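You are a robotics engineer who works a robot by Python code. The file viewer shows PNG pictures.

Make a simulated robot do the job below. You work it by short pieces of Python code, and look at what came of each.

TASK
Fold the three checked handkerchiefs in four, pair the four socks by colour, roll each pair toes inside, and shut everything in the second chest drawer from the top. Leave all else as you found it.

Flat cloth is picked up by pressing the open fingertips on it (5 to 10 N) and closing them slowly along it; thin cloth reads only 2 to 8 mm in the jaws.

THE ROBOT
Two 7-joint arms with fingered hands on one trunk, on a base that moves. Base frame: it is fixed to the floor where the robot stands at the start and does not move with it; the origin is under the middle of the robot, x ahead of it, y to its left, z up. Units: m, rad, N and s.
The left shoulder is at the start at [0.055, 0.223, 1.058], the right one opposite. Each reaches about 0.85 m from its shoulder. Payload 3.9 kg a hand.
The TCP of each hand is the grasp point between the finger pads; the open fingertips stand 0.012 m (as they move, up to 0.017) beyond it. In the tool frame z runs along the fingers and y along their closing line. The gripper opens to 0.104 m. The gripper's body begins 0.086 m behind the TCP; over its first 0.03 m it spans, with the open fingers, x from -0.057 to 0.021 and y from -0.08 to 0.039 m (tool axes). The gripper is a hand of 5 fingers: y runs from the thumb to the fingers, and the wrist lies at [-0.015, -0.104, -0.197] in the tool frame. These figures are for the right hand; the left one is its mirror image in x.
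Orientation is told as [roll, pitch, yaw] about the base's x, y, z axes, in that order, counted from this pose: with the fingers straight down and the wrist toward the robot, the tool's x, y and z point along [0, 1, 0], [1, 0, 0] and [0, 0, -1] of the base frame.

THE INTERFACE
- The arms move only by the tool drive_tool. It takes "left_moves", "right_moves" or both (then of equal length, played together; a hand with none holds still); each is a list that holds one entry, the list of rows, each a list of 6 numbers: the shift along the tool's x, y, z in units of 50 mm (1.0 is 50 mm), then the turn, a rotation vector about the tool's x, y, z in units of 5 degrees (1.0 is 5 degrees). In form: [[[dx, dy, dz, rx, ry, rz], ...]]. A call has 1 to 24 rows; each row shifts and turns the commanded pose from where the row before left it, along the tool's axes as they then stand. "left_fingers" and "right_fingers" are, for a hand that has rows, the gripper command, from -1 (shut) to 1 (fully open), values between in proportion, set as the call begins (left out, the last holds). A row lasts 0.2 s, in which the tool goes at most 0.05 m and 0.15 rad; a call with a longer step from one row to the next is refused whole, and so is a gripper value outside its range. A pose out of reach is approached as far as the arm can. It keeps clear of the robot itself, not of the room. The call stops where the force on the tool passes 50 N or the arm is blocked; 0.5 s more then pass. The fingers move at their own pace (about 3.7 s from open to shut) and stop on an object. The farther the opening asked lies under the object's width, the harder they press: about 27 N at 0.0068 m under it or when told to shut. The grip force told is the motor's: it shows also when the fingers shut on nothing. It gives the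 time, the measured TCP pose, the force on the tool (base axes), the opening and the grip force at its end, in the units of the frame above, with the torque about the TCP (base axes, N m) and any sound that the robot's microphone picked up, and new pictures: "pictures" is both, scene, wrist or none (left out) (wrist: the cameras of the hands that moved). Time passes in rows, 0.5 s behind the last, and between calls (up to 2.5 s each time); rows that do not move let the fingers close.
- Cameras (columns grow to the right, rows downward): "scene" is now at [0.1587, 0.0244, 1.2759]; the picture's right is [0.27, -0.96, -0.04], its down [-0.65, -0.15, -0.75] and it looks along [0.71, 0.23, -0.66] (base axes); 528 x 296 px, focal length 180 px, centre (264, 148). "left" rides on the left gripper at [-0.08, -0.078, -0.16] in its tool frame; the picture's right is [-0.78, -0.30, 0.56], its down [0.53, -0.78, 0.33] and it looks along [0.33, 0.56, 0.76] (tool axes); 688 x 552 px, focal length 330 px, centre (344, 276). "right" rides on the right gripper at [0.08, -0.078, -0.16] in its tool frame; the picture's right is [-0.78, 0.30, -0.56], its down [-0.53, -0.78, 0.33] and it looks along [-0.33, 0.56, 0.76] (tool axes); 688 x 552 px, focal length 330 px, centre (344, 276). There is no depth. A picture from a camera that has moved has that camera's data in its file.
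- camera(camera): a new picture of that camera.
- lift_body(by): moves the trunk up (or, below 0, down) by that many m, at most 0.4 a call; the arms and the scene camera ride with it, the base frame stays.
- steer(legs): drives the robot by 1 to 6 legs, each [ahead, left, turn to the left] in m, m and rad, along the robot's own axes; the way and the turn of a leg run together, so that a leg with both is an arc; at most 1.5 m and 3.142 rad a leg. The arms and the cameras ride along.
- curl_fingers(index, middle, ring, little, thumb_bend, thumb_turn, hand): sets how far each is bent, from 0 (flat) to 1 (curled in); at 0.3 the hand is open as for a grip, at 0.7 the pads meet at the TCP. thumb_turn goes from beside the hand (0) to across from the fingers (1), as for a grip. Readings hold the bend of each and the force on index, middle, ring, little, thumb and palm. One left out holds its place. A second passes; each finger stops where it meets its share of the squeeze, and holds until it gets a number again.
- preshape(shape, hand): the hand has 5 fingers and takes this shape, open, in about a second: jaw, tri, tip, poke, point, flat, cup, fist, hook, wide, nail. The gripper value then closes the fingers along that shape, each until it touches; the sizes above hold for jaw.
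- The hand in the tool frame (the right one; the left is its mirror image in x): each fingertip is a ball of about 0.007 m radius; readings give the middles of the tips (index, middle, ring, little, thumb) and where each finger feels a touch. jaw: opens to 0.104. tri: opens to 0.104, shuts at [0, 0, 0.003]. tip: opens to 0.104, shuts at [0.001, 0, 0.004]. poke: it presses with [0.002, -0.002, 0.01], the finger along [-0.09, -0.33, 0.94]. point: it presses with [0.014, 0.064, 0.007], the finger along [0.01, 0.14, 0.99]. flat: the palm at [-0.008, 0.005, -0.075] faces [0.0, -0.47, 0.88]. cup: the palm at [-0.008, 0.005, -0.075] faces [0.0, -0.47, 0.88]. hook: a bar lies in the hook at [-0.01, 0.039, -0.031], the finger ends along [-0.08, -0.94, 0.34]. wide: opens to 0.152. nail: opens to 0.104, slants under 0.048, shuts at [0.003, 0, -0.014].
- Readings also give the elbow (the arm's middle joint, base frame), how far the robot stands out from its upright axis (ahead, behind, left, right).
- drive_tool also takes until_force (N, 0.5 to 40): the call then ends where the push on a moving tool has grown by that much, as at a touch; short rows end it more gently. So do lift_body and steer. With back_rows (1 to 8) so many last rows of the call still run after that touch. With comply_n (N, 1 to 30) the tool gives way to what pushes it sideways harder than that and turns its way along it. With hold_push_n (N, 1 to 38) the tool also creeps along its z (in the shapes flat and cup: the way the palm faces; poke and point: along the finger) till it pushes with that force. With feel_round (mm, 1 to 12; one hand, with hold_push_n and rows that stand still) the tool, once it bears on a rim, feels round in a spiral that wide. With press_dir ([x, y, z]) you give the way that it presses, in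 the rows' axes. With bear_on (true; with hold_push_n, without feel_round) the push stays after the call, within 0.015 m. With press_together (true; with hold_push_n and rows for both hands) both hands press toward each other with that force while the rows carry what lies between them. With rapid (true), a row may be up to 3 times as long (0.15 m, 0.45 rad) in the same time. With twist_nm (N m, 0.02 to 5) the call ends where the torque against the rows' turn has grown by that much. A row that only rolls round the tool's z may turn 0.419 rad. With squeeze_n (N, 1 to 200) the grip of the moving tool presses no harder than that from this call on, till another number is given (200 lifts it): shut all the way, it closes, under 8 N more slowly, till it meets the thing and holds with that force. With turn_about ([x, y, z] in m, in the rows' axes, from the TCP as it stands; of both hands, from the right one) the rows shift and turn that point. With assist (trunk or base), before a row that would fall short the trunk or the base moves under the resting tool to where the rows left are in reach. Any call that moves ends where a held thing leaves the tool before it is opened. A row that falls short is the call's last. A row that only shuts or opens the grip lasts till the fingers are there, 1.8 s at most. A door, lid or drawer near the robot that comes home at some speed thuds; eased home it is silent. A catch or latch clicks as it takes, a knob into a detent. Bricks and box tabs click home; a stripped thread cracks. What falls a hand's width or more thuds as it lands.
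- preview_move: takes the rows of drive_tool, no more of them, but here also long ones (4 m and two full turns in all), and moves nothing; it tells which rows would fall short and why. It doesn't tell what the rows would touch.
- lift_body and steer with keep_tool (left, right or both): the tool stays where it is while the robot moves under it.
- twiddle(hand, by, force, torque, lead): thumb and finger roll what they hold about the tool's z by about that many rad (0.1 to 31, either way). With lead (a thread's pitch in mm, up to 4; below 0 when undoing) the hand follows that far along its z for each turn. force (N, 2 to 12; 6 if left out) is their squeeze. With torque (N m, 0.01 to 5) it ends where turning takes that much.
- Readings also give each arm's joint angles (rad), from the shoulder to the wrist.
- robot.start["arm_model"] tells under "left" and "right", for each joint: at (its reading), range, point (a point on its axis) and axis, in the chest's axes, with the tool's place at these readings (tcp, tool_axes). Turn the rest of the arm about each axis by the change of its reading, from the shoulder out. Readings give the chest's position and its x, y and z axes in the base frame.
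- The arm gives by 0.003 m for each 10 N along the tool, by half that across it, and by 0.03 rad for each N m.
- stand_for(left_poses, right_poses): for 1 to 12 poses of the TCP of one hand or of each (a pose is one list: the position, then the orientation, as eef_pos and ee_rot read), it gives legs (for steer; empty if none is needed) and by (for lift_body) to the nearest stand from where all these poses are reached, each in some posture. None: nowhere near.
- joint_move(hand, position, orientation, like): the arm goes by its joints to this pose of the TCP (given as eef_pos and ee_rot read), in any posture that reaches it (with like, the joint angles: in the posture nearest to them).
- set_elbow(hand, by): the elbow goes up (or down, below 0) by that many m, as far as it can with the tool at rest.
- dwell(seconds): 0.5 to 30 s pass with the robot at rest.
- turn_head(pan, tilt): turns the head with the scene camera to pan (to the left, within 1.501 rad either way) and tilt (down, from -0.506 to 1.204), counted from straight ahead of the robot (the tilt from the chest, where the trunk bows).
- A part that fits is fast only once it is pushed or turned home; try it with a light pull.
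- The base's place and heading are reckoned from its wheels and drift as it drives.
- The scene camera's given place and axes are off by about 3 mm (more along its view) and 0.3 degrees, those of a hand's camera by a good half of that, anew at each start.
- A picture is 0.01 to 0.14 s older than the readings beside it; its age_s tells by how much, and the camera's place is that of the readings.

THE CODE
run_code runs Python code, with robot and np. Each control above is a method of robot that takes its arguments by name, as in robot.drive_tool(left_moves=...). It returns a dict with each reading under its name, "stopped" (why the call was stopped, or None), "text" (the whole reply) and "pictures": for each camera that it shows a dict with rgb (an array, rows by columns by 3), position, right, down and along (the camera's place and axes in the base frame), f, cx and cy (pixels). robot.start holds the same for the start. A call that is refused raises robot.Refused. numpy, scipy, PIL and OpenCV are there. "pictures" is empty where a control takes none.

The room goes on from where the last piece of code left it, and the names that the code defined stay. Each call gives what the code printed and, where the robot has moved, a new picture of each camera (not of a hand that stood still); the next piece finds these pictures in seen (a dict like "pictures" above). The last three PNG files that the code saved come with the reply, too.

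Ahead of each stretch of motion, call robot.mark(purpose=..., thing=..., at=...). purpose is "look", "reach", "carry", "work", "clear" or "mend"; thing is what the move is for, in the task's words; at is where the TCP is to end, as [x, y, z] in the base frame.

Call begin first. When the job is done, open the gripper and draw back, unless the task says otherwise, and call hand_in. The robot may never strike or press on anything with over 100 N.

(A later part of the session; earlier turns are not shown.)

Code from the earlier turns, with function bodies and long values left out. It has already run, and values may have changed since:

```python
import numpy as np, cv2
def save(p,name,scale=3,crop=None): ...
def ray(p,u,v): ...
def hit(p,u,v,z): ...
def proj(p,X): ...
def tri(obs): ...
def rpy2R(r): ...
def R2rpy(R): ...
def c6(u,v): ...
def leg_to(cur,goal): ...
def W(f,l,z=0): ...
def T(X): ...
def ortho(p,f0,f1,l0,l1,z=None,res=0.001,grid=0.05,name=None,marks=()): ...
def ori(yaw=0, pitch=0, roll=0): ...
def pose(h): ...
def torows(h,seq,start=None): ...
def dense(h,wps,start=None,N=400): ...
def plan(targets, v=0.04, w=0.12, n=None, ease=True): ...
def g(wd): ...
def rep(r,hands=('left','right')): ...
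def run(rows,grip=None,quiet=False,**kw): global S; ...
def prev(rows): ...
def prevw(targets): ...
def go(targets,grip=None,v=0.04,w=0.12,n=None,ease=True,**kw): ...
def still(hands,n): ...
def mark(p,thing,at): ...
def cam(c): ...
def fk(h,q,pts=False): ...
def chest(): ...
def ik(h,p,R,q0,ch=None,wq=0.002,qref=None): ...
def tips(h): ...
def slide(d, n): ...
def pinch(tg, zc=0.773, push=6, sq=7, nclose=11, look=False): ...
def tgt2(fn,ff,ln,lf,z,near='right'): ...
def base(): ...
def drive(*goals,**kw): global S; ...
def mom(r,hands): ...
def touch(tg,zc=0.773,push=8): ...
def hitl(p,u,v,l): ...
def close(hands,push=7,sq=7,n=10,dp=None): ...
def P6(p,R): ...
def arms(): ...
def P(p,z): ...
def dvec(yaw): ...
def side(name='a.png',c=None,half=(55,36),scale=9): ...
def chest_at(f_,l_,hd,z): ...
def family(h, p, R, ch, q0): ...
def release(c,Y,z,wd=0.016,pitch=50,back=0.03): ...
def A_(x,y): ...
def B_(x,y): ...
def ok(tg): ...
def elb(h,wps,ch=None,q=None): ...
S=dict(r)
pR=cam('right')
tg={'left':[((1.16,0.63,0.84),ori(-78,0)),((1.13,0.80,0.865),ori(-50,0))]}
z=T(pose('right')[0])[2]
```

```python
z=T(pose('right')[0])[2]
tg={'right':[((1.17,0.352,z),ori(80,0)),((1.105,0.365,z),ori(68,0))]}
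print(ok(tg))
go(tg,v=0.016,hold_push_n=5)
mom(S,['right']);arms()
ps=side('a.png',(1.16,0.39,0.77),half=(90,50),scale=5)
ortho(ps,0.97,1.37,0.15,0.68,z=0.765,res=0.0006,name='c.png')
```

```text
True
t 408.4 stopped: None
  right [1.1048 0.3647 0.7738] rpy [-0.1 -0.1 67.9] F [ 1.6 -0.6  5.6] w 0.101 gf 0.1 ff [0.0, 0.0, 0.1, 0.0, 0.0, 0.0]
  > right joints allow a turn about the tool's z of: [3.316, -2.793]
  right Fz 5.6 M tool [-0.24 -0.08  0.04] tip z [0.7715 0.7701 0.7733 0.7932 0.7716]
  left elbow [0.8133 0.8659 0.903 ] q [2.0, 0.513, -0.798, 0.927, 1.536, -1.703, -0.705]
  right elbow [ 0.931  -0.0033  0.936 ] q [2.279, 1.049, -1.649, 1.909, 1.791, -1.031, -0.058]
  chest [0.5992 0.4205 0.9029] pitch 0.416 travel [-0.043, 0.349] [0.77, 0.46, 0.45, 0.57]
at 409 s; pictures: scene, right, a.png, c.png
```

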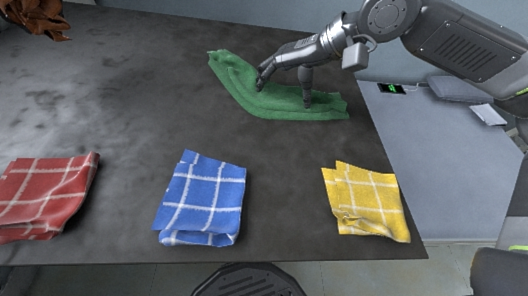

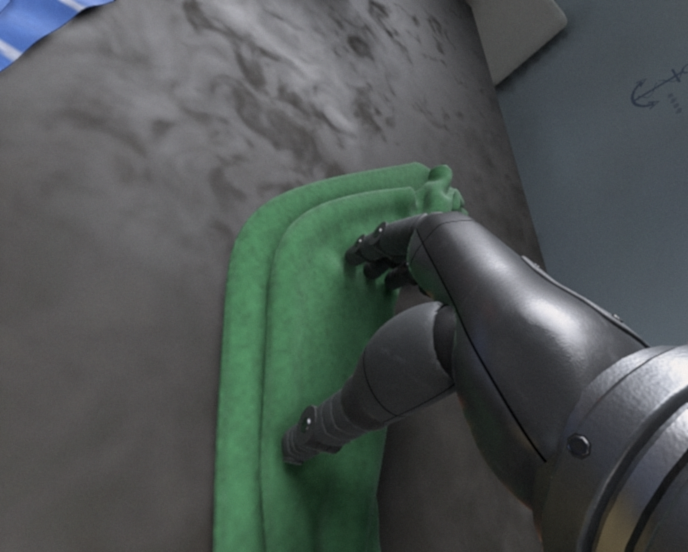

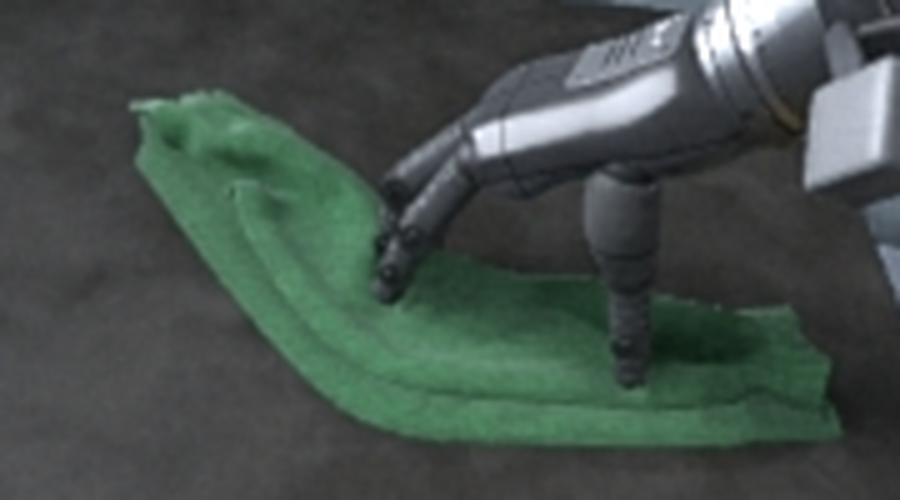

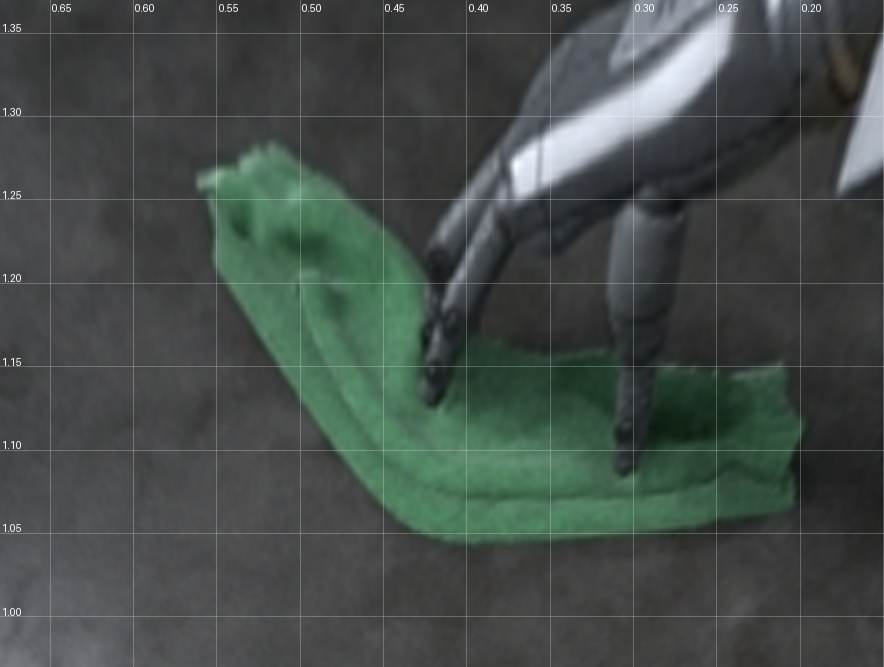

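```python
mark('reach','toes of the green pair',(1.232,0.522,0.83))
r=robot.lift_body(by=0.125);S=dict(r);rep(r,['left','right']);arms()
tg={'right':[((1.18,0.46,0.875),ori(54,-3)),((1.232,0.522,0.83),ori(44,-6))]}
if ok(tg):
    go(tg,grip={'right':0.036},v=0.035);arms()
    p2=cam('right')
    ortho(p2,1.10,1.32,0.40,0.62,z=0.768,res=0.0003,name='c.png')
    side('a.png',(1.2,0.48,0.77),half=(50,34),scale=9)
else: print(prevw(tg)['text'])
```

```text
t 410.3 stopped: None
  left [1.1308 0.8001 0.9573] rpy [  0.   -0.1 -49.9] F [0.  0.4 0.3] w 0.0146 gf 0.9 ff [0.0, 0.1, 0.1, 0.1, 0.0, 0.0]
  right [1.106  0.3647 0.8651] rpy [ 0.1  0.7 68.4] F [-0.   0.1  0.2] w 0.104 gf 0.1 ff [0.0, 0.0, 0.0, 0.1, 0.0, 0.0]
  > left hand out of reach, approached as far as the arm can: row 1
  left elbow [0.7973 0.8003 1.058 ] q [1.911, 0.323, -0.89, 0.419, 1.513, -1.62, -1.005]
  right elbow [0.906 0.014 1.059] q [2.051, 0.93, -1.742, 1.702, 1.84, -0.956, -0.199]
  chest [0.5473 0.4061 1.0177] pitch 0.228 travel [-0.139, 0.253] [0.77, 0.43, 0.39, 0.55]
t 413.4 stopped: None
  right [1.2316 0.5207 0.8323] rpy [ 0.   6.2 43.6] F [-0.1  0.4  0. ] w 0.0367 gf 0.0 ff [0.0, 0.1, 0.0, 0.0, 0.0, 0.1]
  > right joints allow a turn about the tool's z of: [1.222, -0.349]
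  left elbow [0.7971 0.8013 1.058 ] q [1.913, 0.328, -0.888, 0.433, 1.515, -1.621, -0.997]
  right elbow [0.9639 0.2374 1.054 ] q [1.95, 0.215, -1.82, 0.817, 1.772, -0.979, 0.103]
  chest [0.5471 0.407  1.0174] pitch 0.228 travel [-0.139, 0.253] [0.8, 0.43, 0.39, 0.35]
at 413 s; pictures: scene, right, left, c.png, a.png
```

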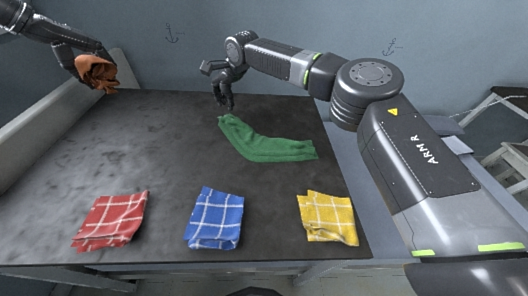

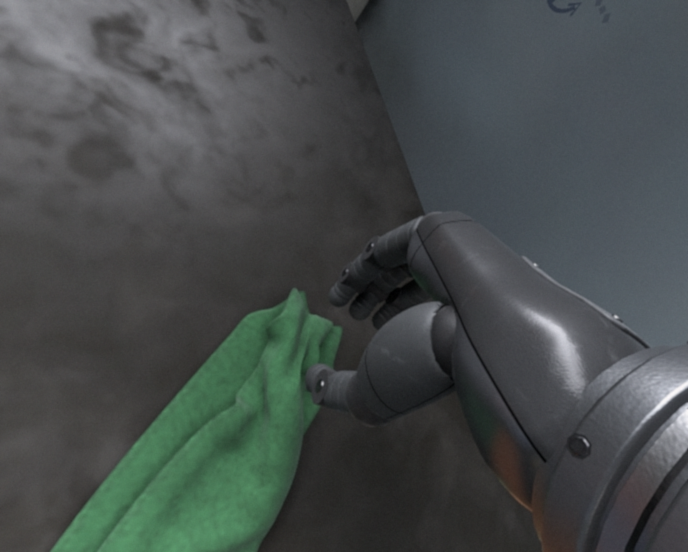

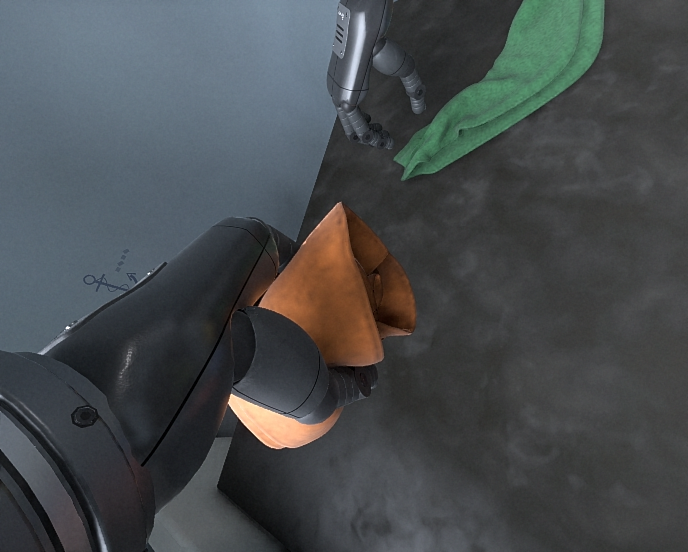

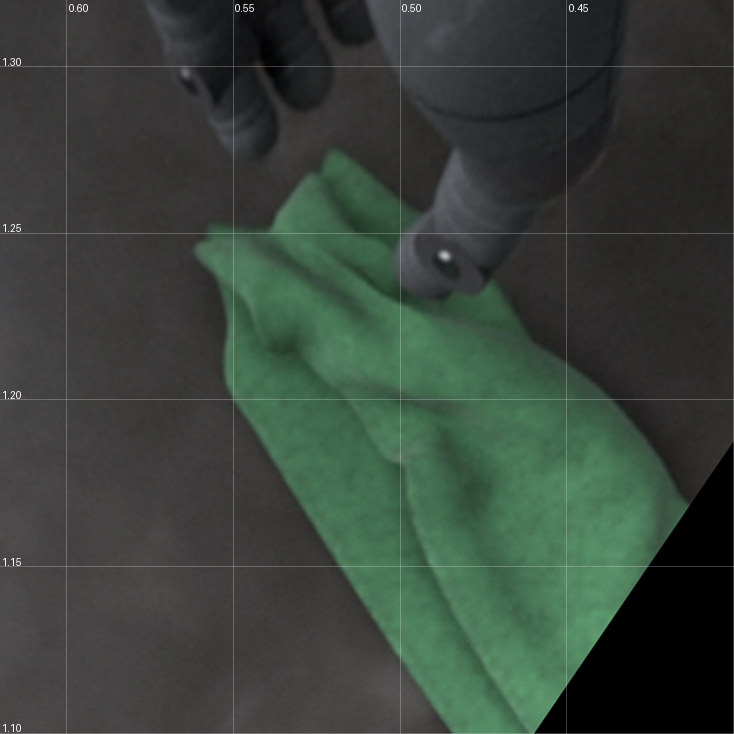

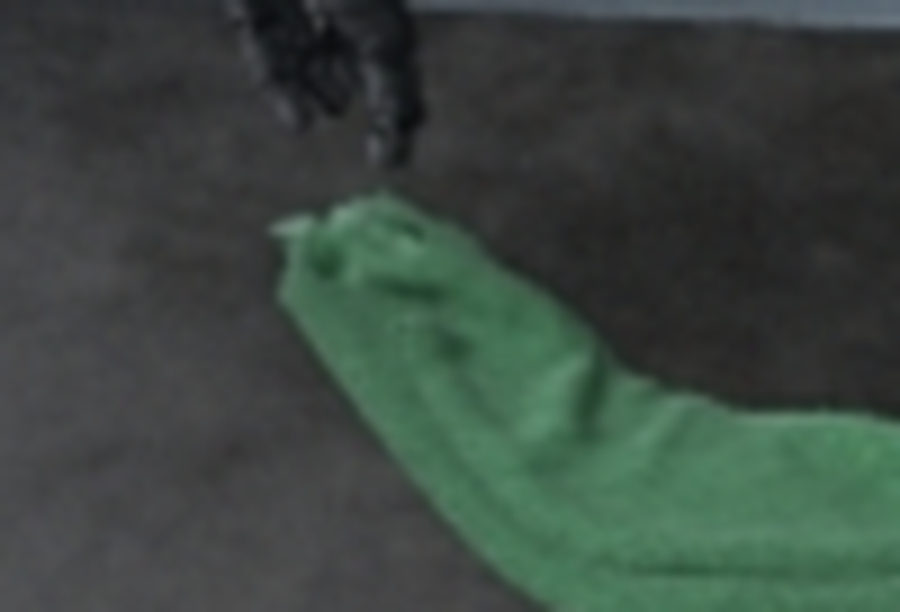

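```python
Y=43
c=np.array([1.243,0.535])
print(ok({'right':[(P(c,0.776),ori(Y,-4))]}))
mark('reach','toes of the green pair',(c[0],c[1],0.776))
go({'right':[(P(c,0.784),ori(Y,-4))]},v=0.02,quiet=True)
mark('work','roll the green pair',(c[0],c[1],0.776))
touch({'right':(c,ori(Y,-4))},zc=0.7745,push=5)
close(['right'],push=5,sq=7,n=7)
side('a.png',(1.2,0.5,0.77),half=(50,34),scale=9)
save(cam('left'),'b.png',5,(340,80,520,220))
```

```text
True
t 415.8 stopped: None
  right [1.2442 0.5354 0.7742] rpy [ 0.2  3.8 43.2] F [-0.7  0.8  6.9] w 0.0367 gf 0.1 ff [0.1, 0.0, 0.0, 0.0, 0.1, 0.1]
  > left_mean force: [0.4, -0.43, -0.1]
  > right_mean force: [0.98, 0.23, 6.05]
  > right joints allow a turn about the tool's z of: [1.047, -0.349]
  right Fz 6.9 M tool [-0.11 -0.01 -0.02] tip z [0.7686 0.7686 0.771  0.7844 0.7732]
t 419.1 stopped: None
  right [1.2432 0.5338 0.7741] rpy [ 0.   4.2 43.1] F [-0.6 -0.3  5.3] w 0.0 gf 7.2 ff [0.0, 0.0, 0.1, 0.0, 0.0, 0.1]
  > left_mean force: [0.31, -0.09, -0.03]
  > right_mean force: [-0.28, 0.79, 4.82]
  > right joints allow a turn about the tool's z of: [1.047, -0.349]
right [[0.0073, 0.0033, 0.0035], [-0.0111, 0.0026, 0.0034], [0.0, -0.0123, 0.0031]]
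at 419 s; pictures: scene, right, a.png, b.png
```

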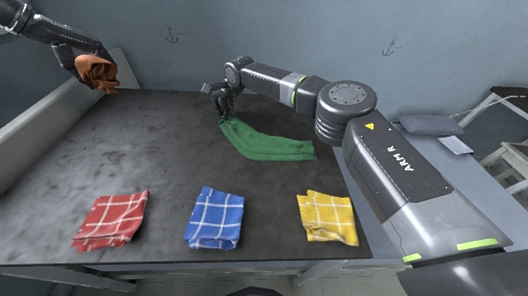

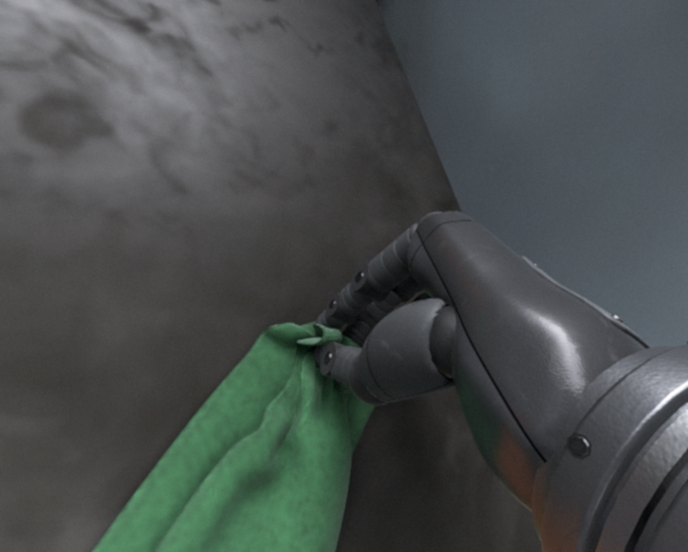

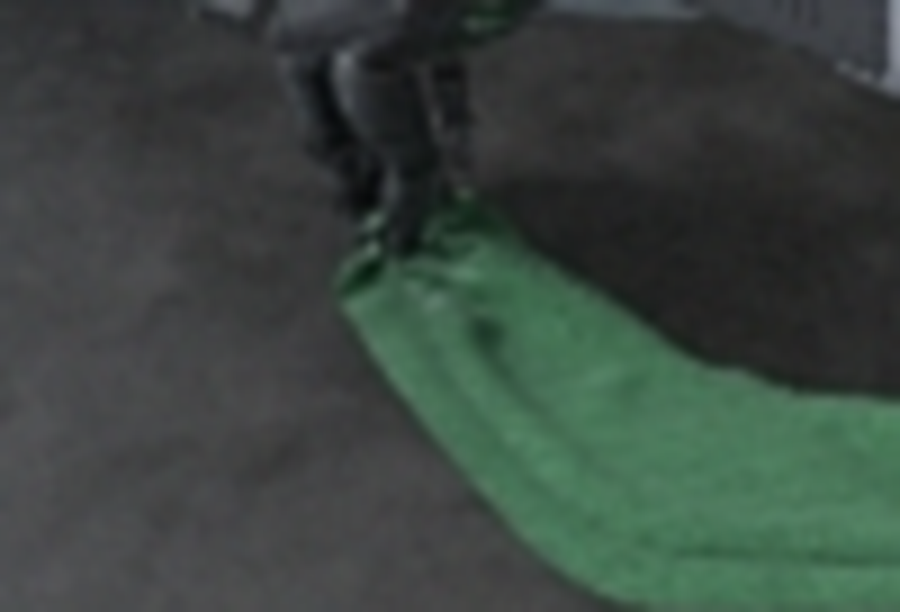

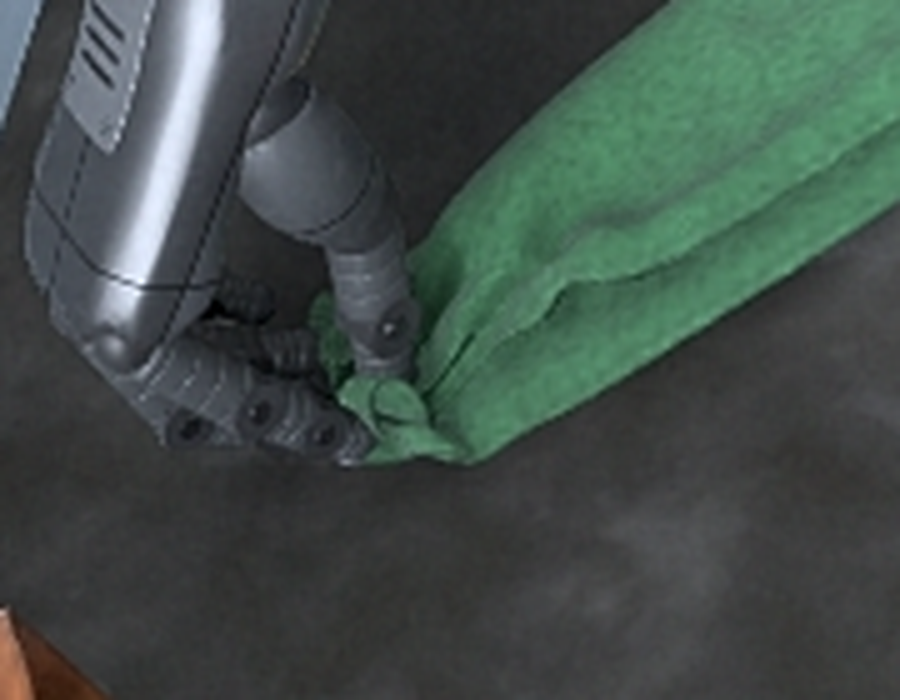

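```python
tg={'right':[((1.228,0.552,0.795),ori(48,2)),((1.207,0.556,0.812),ori(52,14)),((1.18,0.522,0.818),ori(53,32)),((1.156,0.488,0.796),ori(53,42))]}
if ok(tg):
    mark('work','roll the green pair',(1.156,0.488,0.796))
    go(tg,v=0.016,w=0.12)
    arms()
    ps=side('a.png',(1.17,0.5,0.77),half=(50,34),scale=9)
    pL=cam('left');save(pL,'b.png',5,(380,60,560,200))
    ortho(ps,1.02,1.30,0.35,0.65,z=0.772,res=0.0004,name='c.png')
else: print(prevw(tg)['text'])
```

```text
t 423.0 stopped: None
  right [1.1564 0.4893 0.7925] rpy [  0.  -41.8  52.9] F [-0.4  0.1  1.4] w 0.0 gf 7.1 ff [0.1, 0.1, 0.0, 0.2, 0.0, 0.1]
  > right joints allow a turn about the tool's z of: [2.443, -5.236]
  left elbow [0.7971 0.8013 1.058 ] q [1.913, 0.326, -0.888, 0.426, 1.515, -1.621, -1.002]
  right elbow [0.9021 0.0428 0.889 ] q [1.251, 0.801, -1.262, 1.745, 0.222, -0.288, 0.991]
  chest [0.5465 0.4061 1.0174] pitch 0.227 travel [-0.139, 0.253] [0.77, 0.43, 0.39, 0.52]
at 423 s; pictures: scene, right, a.png, b.png, c.png
```

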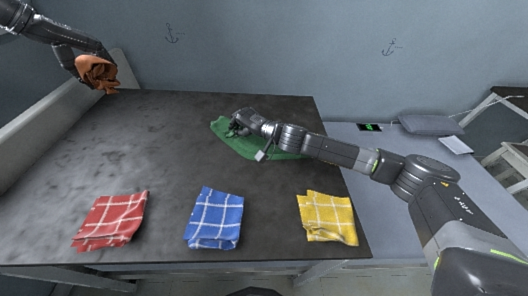

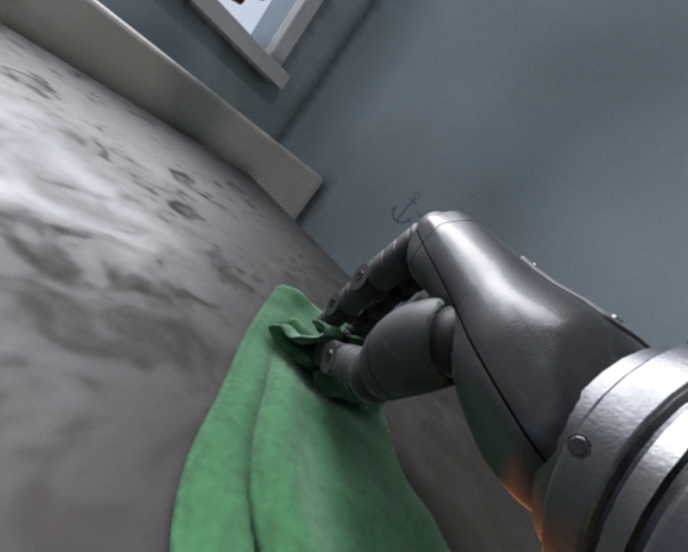

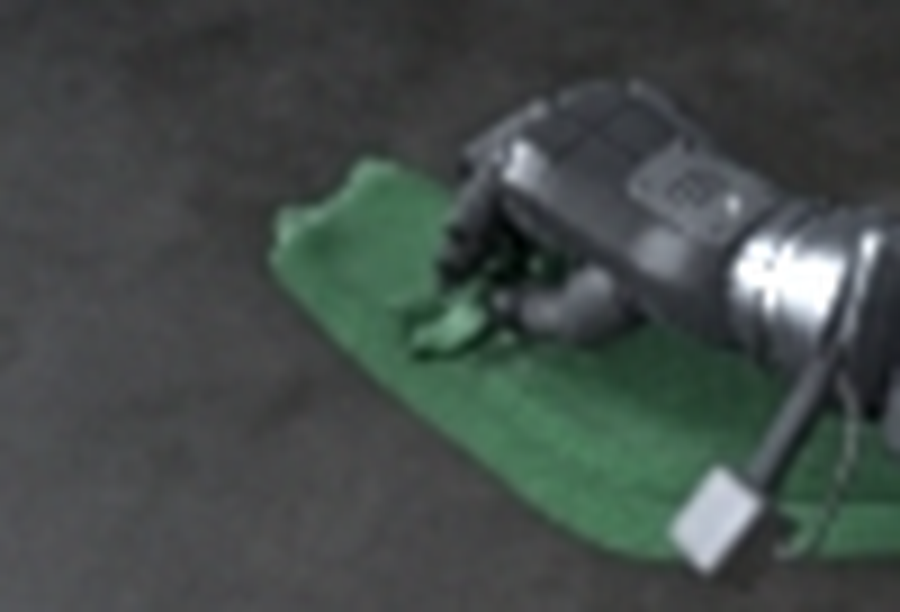

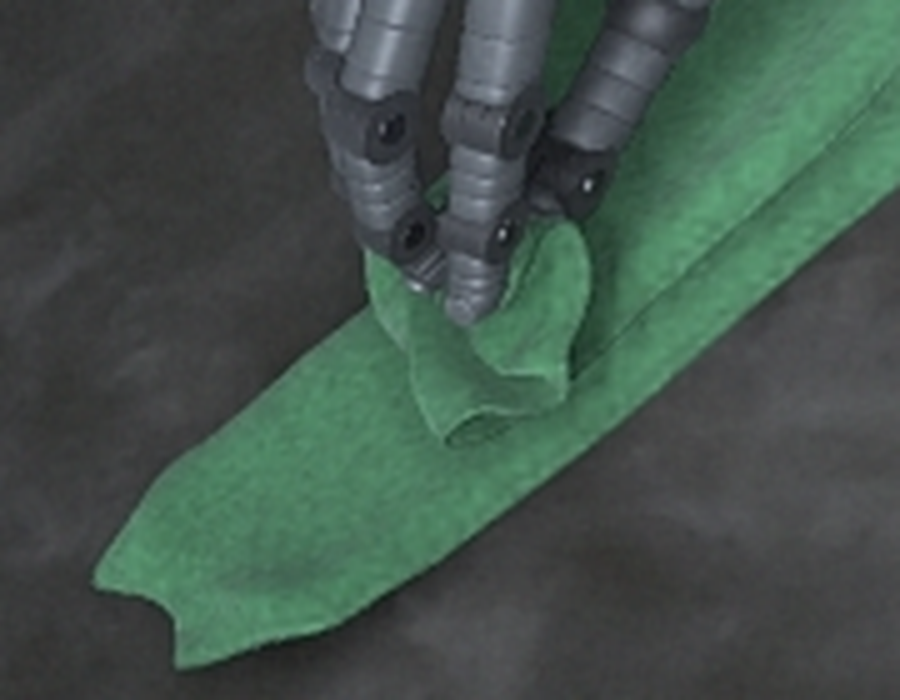

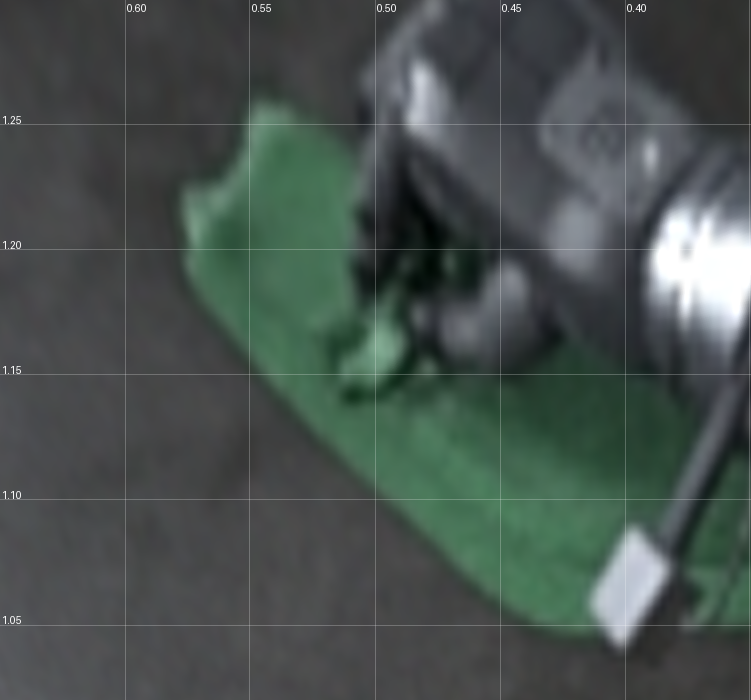

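```python
Y=53;d=dvec(Y)
c=T(pose('right')[0])[:2]
mark('mend','toes of the green pair',(1.22,0.55,0.82))
go({'right':[(P(c+0.012*d,0.789),ori(Y,42))]},n=2,quiet=True)
rows=plan({'right':[(P(c+0.018*d,0.793),ori(Y,42))]},n=1);rows['right']+=[[0.]*6]
run(rows,grip={'right':0.026},quiet=True)
go({'right':[(P(c+0.04*d,0.80),ori(Y,38)),(P(c+0.03*d,0.832),ori(Y,18)),((1.215,0.545,0.825),ori(48,-2))]},grip={'right':0.036},v=0.02,w=0.14)
p2=cam('right')
ortho(p2,1.08,1.30,0.42,0.64,z=0.768,res=0.0003,name='c.png')
side('a.png',(1.17,0.5,0.77),half=(50,34),scale=9)
pL=cam('left');save(pL,'b.png',5,(380,60,560,200))
```

```text
t 428.2 stopped: None
  right [1.2156 0.5449 0.8257] rpy [-0.1  2.2 47.9] F [0.2 0.1 0.2] w 0.0362 gf 0.1 ff [0.0, 0.0, 0.1, 0.0, 0.0, 0.0]
  > right joints allow a turn about the tool's z of: [1.396, -0.524]
at 428 s; pictures: scene, right, c.png, a.png, b.png
```

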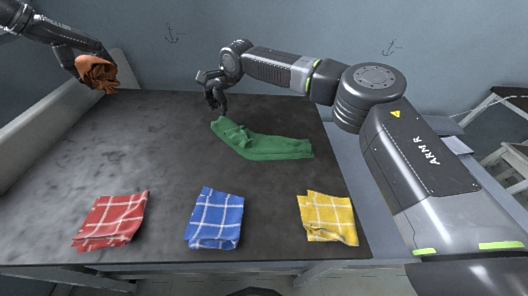

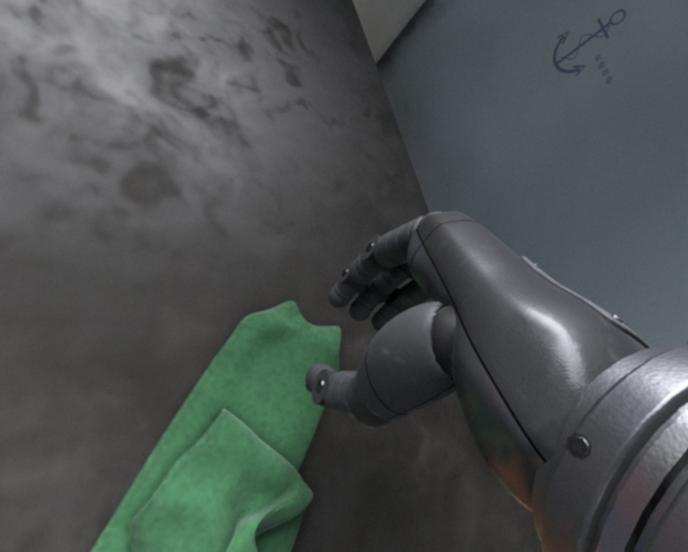

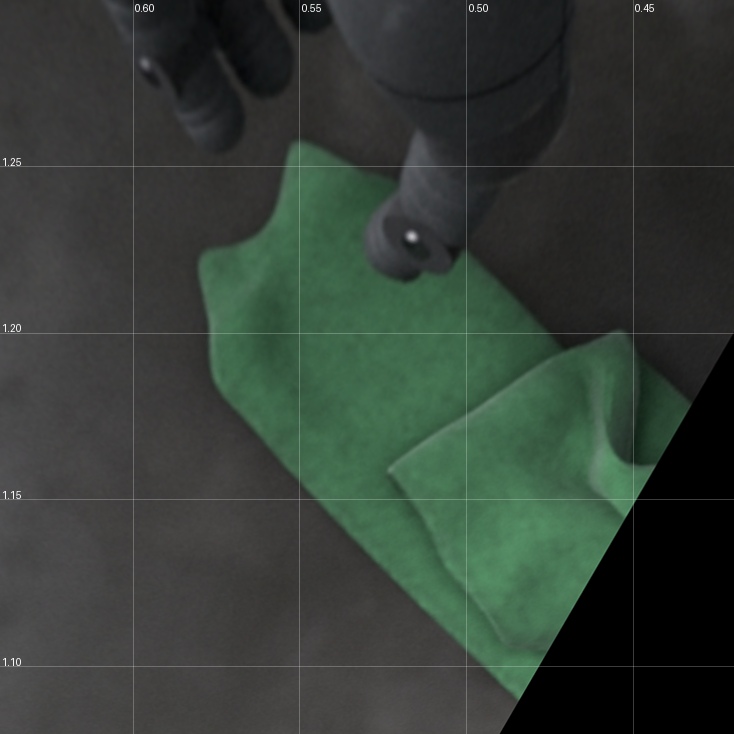

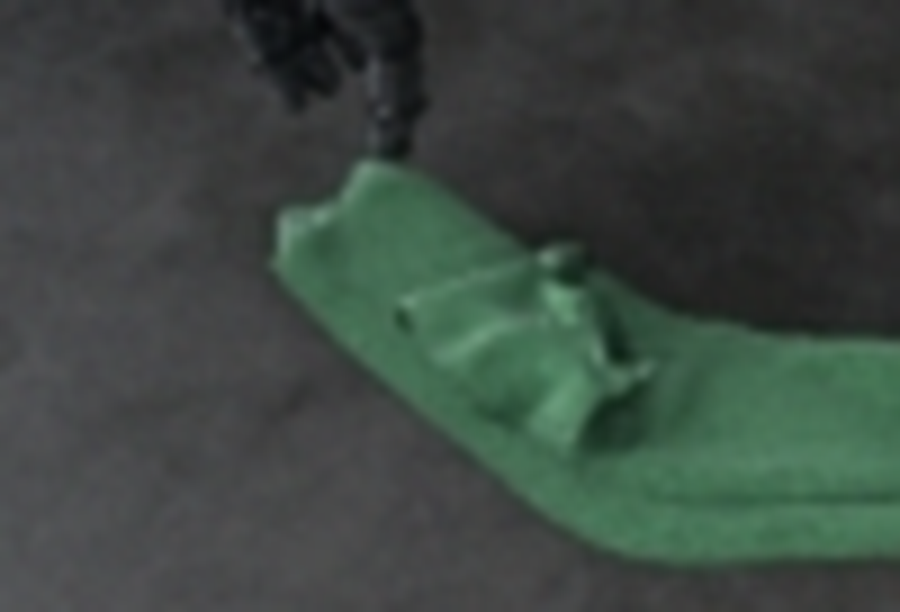

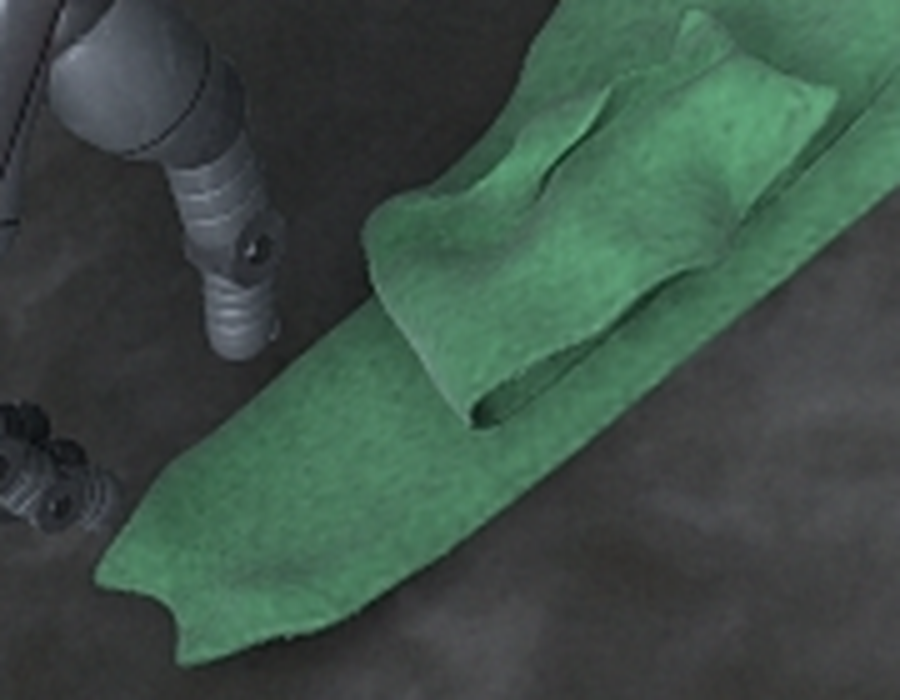

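```python
ps=cam('scene');u,v=proj(ps,W(1.17,0.5,0.77));u0,v0=int(u-50),int(v-34)
for nm,a,b in [('far tip',(692,12),(650,364)),('near tip',(835,97),(577,450)),('mid',(740,57),(600,392)),('fold near',(472,418),(398,305)),('fold far',(368,215),(560,248))]:
    X,e=tri([(pL,380+a[0]/5,60+a[1]/5),(ps,u0+b[0]/9,v0+b[1]/9)]);print(nm,T(X),e)
ortho(pL,1.04,1.30,0.36,0.62,z=0.775,res=0.0004,name='c.png')
```

```text
far tip [1.1228 0.4251 0.7872] [array([-2. , -1.7]), array([-0.4,  0.9])]
near tip [1.0906 0.4504 0.7753] [array([-1.8, -1.4]), array([-0.4,  0.7])]
mid [1.1097 0.4427 0.786 ] [array([-1.6, -1.4]), array([-0.3,  0.7])]
fold near [1.16   0.5235 0.7759] [array([-2.8, -2.4]), array([-0.6,  1.2])]
fold far [1.1942 0.4615 0.7821] [array([-0.6, -0.5]), array([-0.1,  0.3])]
at 428 s; pictures: c.png
```

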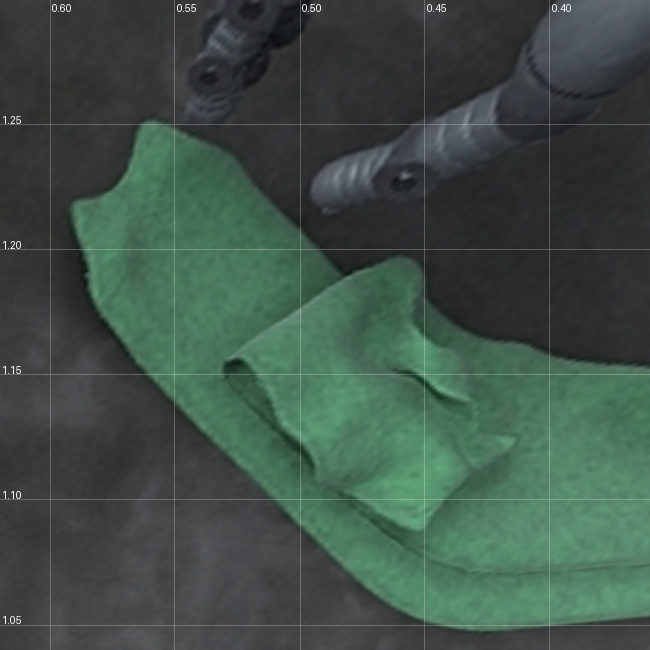

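```python
Y=46
tg={'right':[((1.13,0.46,0.835),ori(Y,20)),((1.10,0.432,0.812),ori(Y,31)),((1.102,0.434,0.792),ori(Y,33)),((1.121,0.453,0.790),ori(Y,36))]}
if ok(tg):
    mark('mend','toe of the upper green sock',(1.121,0.453,0.79))
    go(tg,grip={'right':0.032},v=0.022,w=0.13)
    r=run(still(['right'],7),grip={'right':0},squeeze_n=7)
    arms()
    side('a.png',(1.15,0.48,0.77),half=(50,34),scale=9)
    pL=cam('left');save(pL,'b.png',5,(390,30,570,180))
```

```text
t 431.7 stopped: None
  right [1.1212 0.4533 0.7896] rpy [  0.1 -35.9  45.9] F [-0.3 -0.4  1.8] w 0.0309 gf 0.1 ff [0.0, 0.0, 0.0, 0.0, 0.0, 0.0]
  > right joints allow a turn about the tool's z of: [2.443, -5.411]
t 434.7 stopped: None
  right [1.1212 0.4533 0.7892] rpy [  0.1 -35.9  45.9] F [-0.2  0.1  0.4] w 0.0 gf 7.2 ff [0.0, 0.0, 0.0, 0.0, 0.0, 0.0]
  > left_mean force: [0.44, -0.48, 0.18]
  > right_mean force: [0.07, 0.22, 0.58]
  > right joints allow a turn about the tool's z of: [2.443, -5.411]
  left elbow [0.7973 0.8003 1.059 ] q [1.913, 0.325, -0.888, 0.426, 1.515, -1.62, -1.002]
  right elbow [0.903  0.0134 0.949 ] q [1.51, 0.929, -1.611, 1.97, 0.014, -0.536, 1.419]
  chest [0.5464 0.4059 1.0176] pitch 0.227 travel [-0.139, 0.253] [0.77, 0.43, 0.39, 0.54]
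at 435 s; pictures: scene, right, a.png, b.png
```

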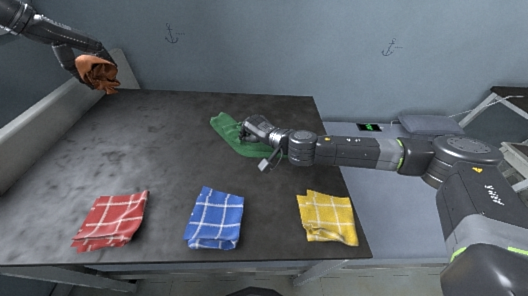

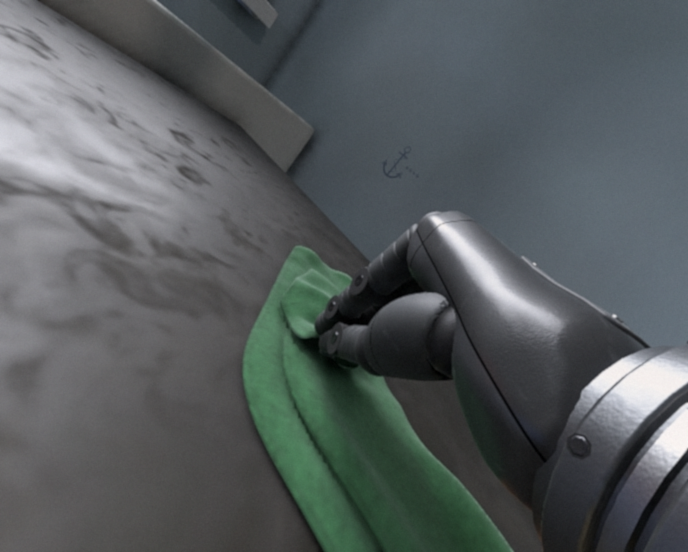

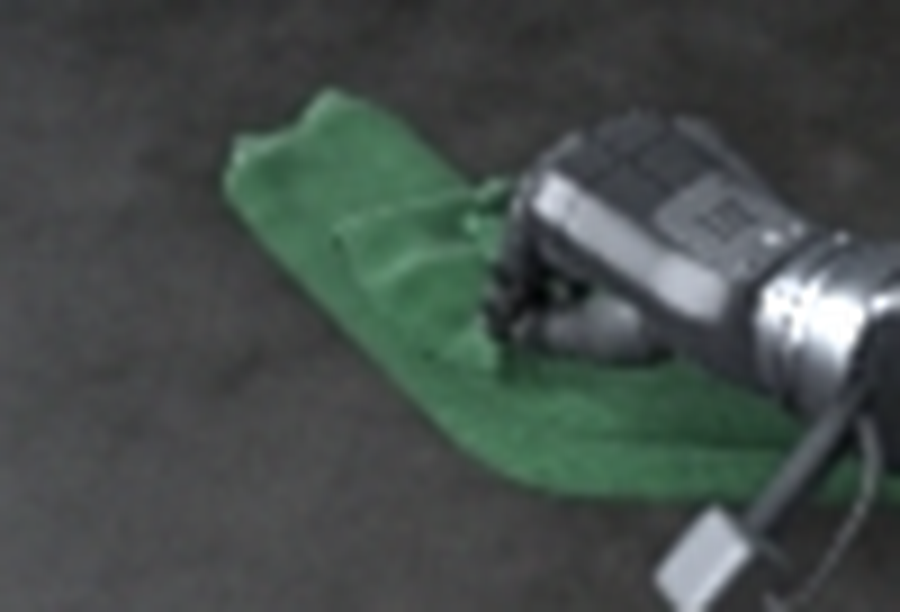

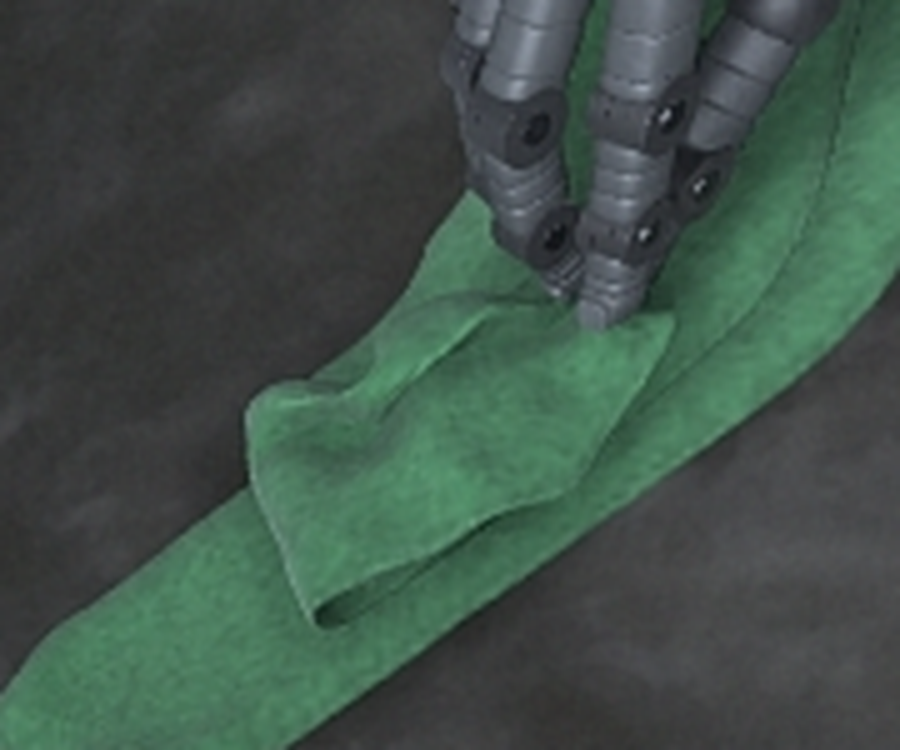

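```python
c0=T(pose('right')[0])[:2];d=dvec(52)
c1=c0-0.052*d
go({'right':[(P(c0-0.022*d,0.803),ori(49,38)),(P(c1,0.798),ori(50,40))]},v=0.015,w=0.12)
pL=cam('left');save(pL,'b.png',5,(380,50,560,200))
ortho(pL,1.04,1.30,0.36,0.62,z=0.775,res=0.0004,name='c.png')
```

```text
t 436.5 stopped: None
  right [1.1525 0.4941 0.7981] rpy [  0.  -40.2  49.8] F [-0.7  0.1  0.6] w 0.0 gf 7.1 ff [0.0, 0.1, 0.0, 0.0, 0.0, 0.0]
  > right joints allow a turn about the tool's z of: [2.793, -5.236]
at 437 s; pictures: scene, right, b.png, c.png
```

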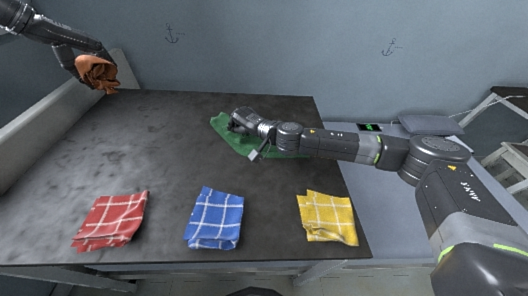

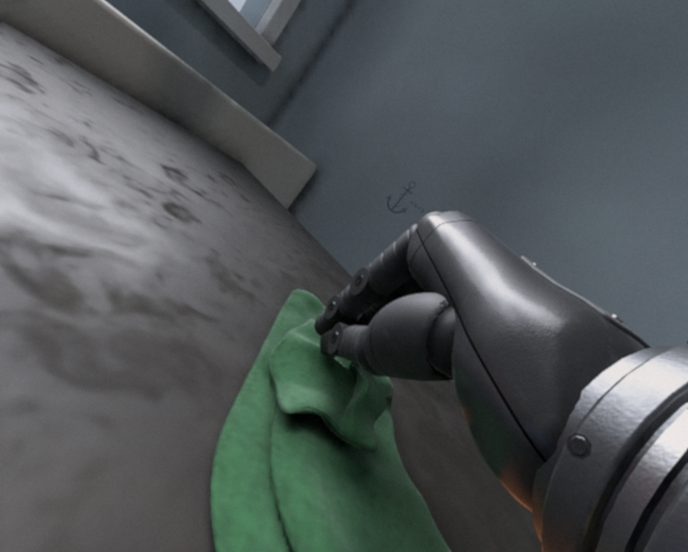

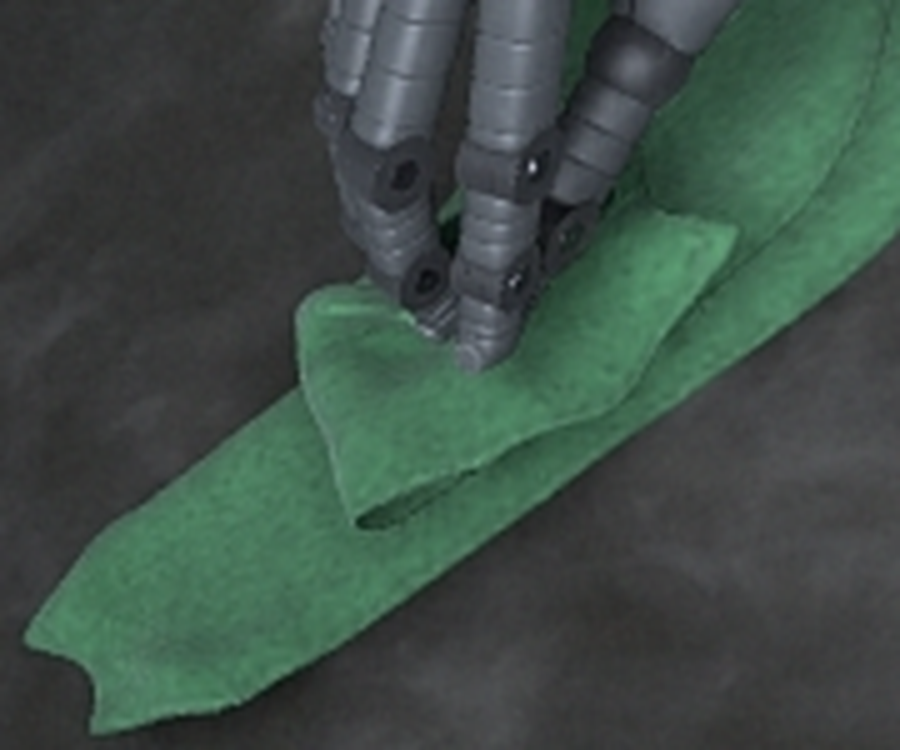

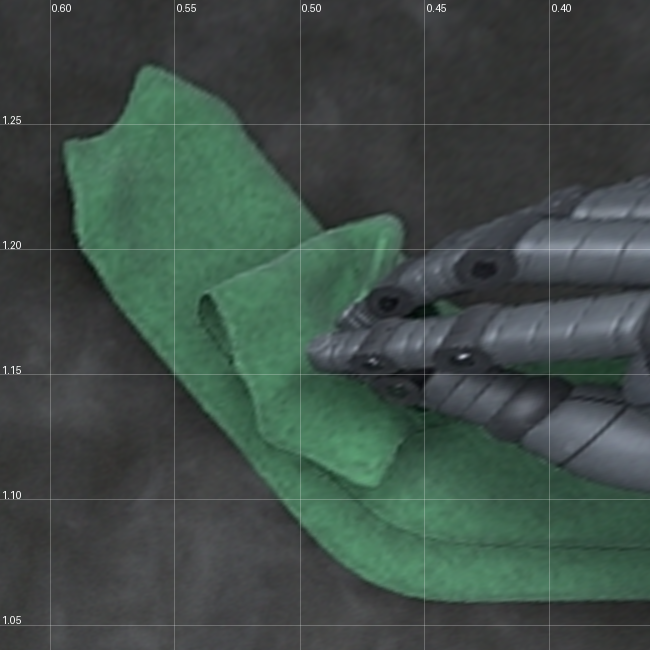

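```python
tg={'right':[((1.16,0.50,0.825),ori(48,28)),((1.205,0.535,0.835),ori(46,8)),((1.243,0.558,0.82),ori(44,-1))]}
if ok(tg):
    mark('reach','toe of the lower green sock',(1.243,0.558,0.82))
    go(tg,grip={'right':0.04},v=0.025,w=0.14);arms()
    p2=cam('right')
    ortho(p2,1.10,1.32,0.42,0.64,z=0.765,res=0.0003,name='c.png')
    ps=cam('scene');ortho(ps,1.02,1.32,0.17,0.65,z=0.768,res=0.0006,name='a.png')
```

```text
t 441.8 stopped: None
  right [1.2434 0.558  0.8208] rpy [-0.1  1.2 44.3] F [0.2 0.2 0.1] w 0.0401 gf 0.0 ff [0.0, 0.1, 0.0, 0.0, 0.0, 0.0]
  > right joints allow a turn about the tool's z of: [1.047, -0.349]
  left elbow [0.7969 0.8023 1.058 ] q [1.913, 0.328, -0.888, 0.433, 1.515, -1.621, -0.997]
  right elbow [0.9572 0.2697 1.057 ] q [1.97, 0.11, -2.018, 0.721, 1.976, -0.801, 0.052]
  chest [0.5471 0.4071 1.0174] pitch 0.228 travel [-0.139, 0.253] [0.82, 0.43, 0.39, 0.32]
at 442 s; pictures: scene, right, c.png, a.png
```

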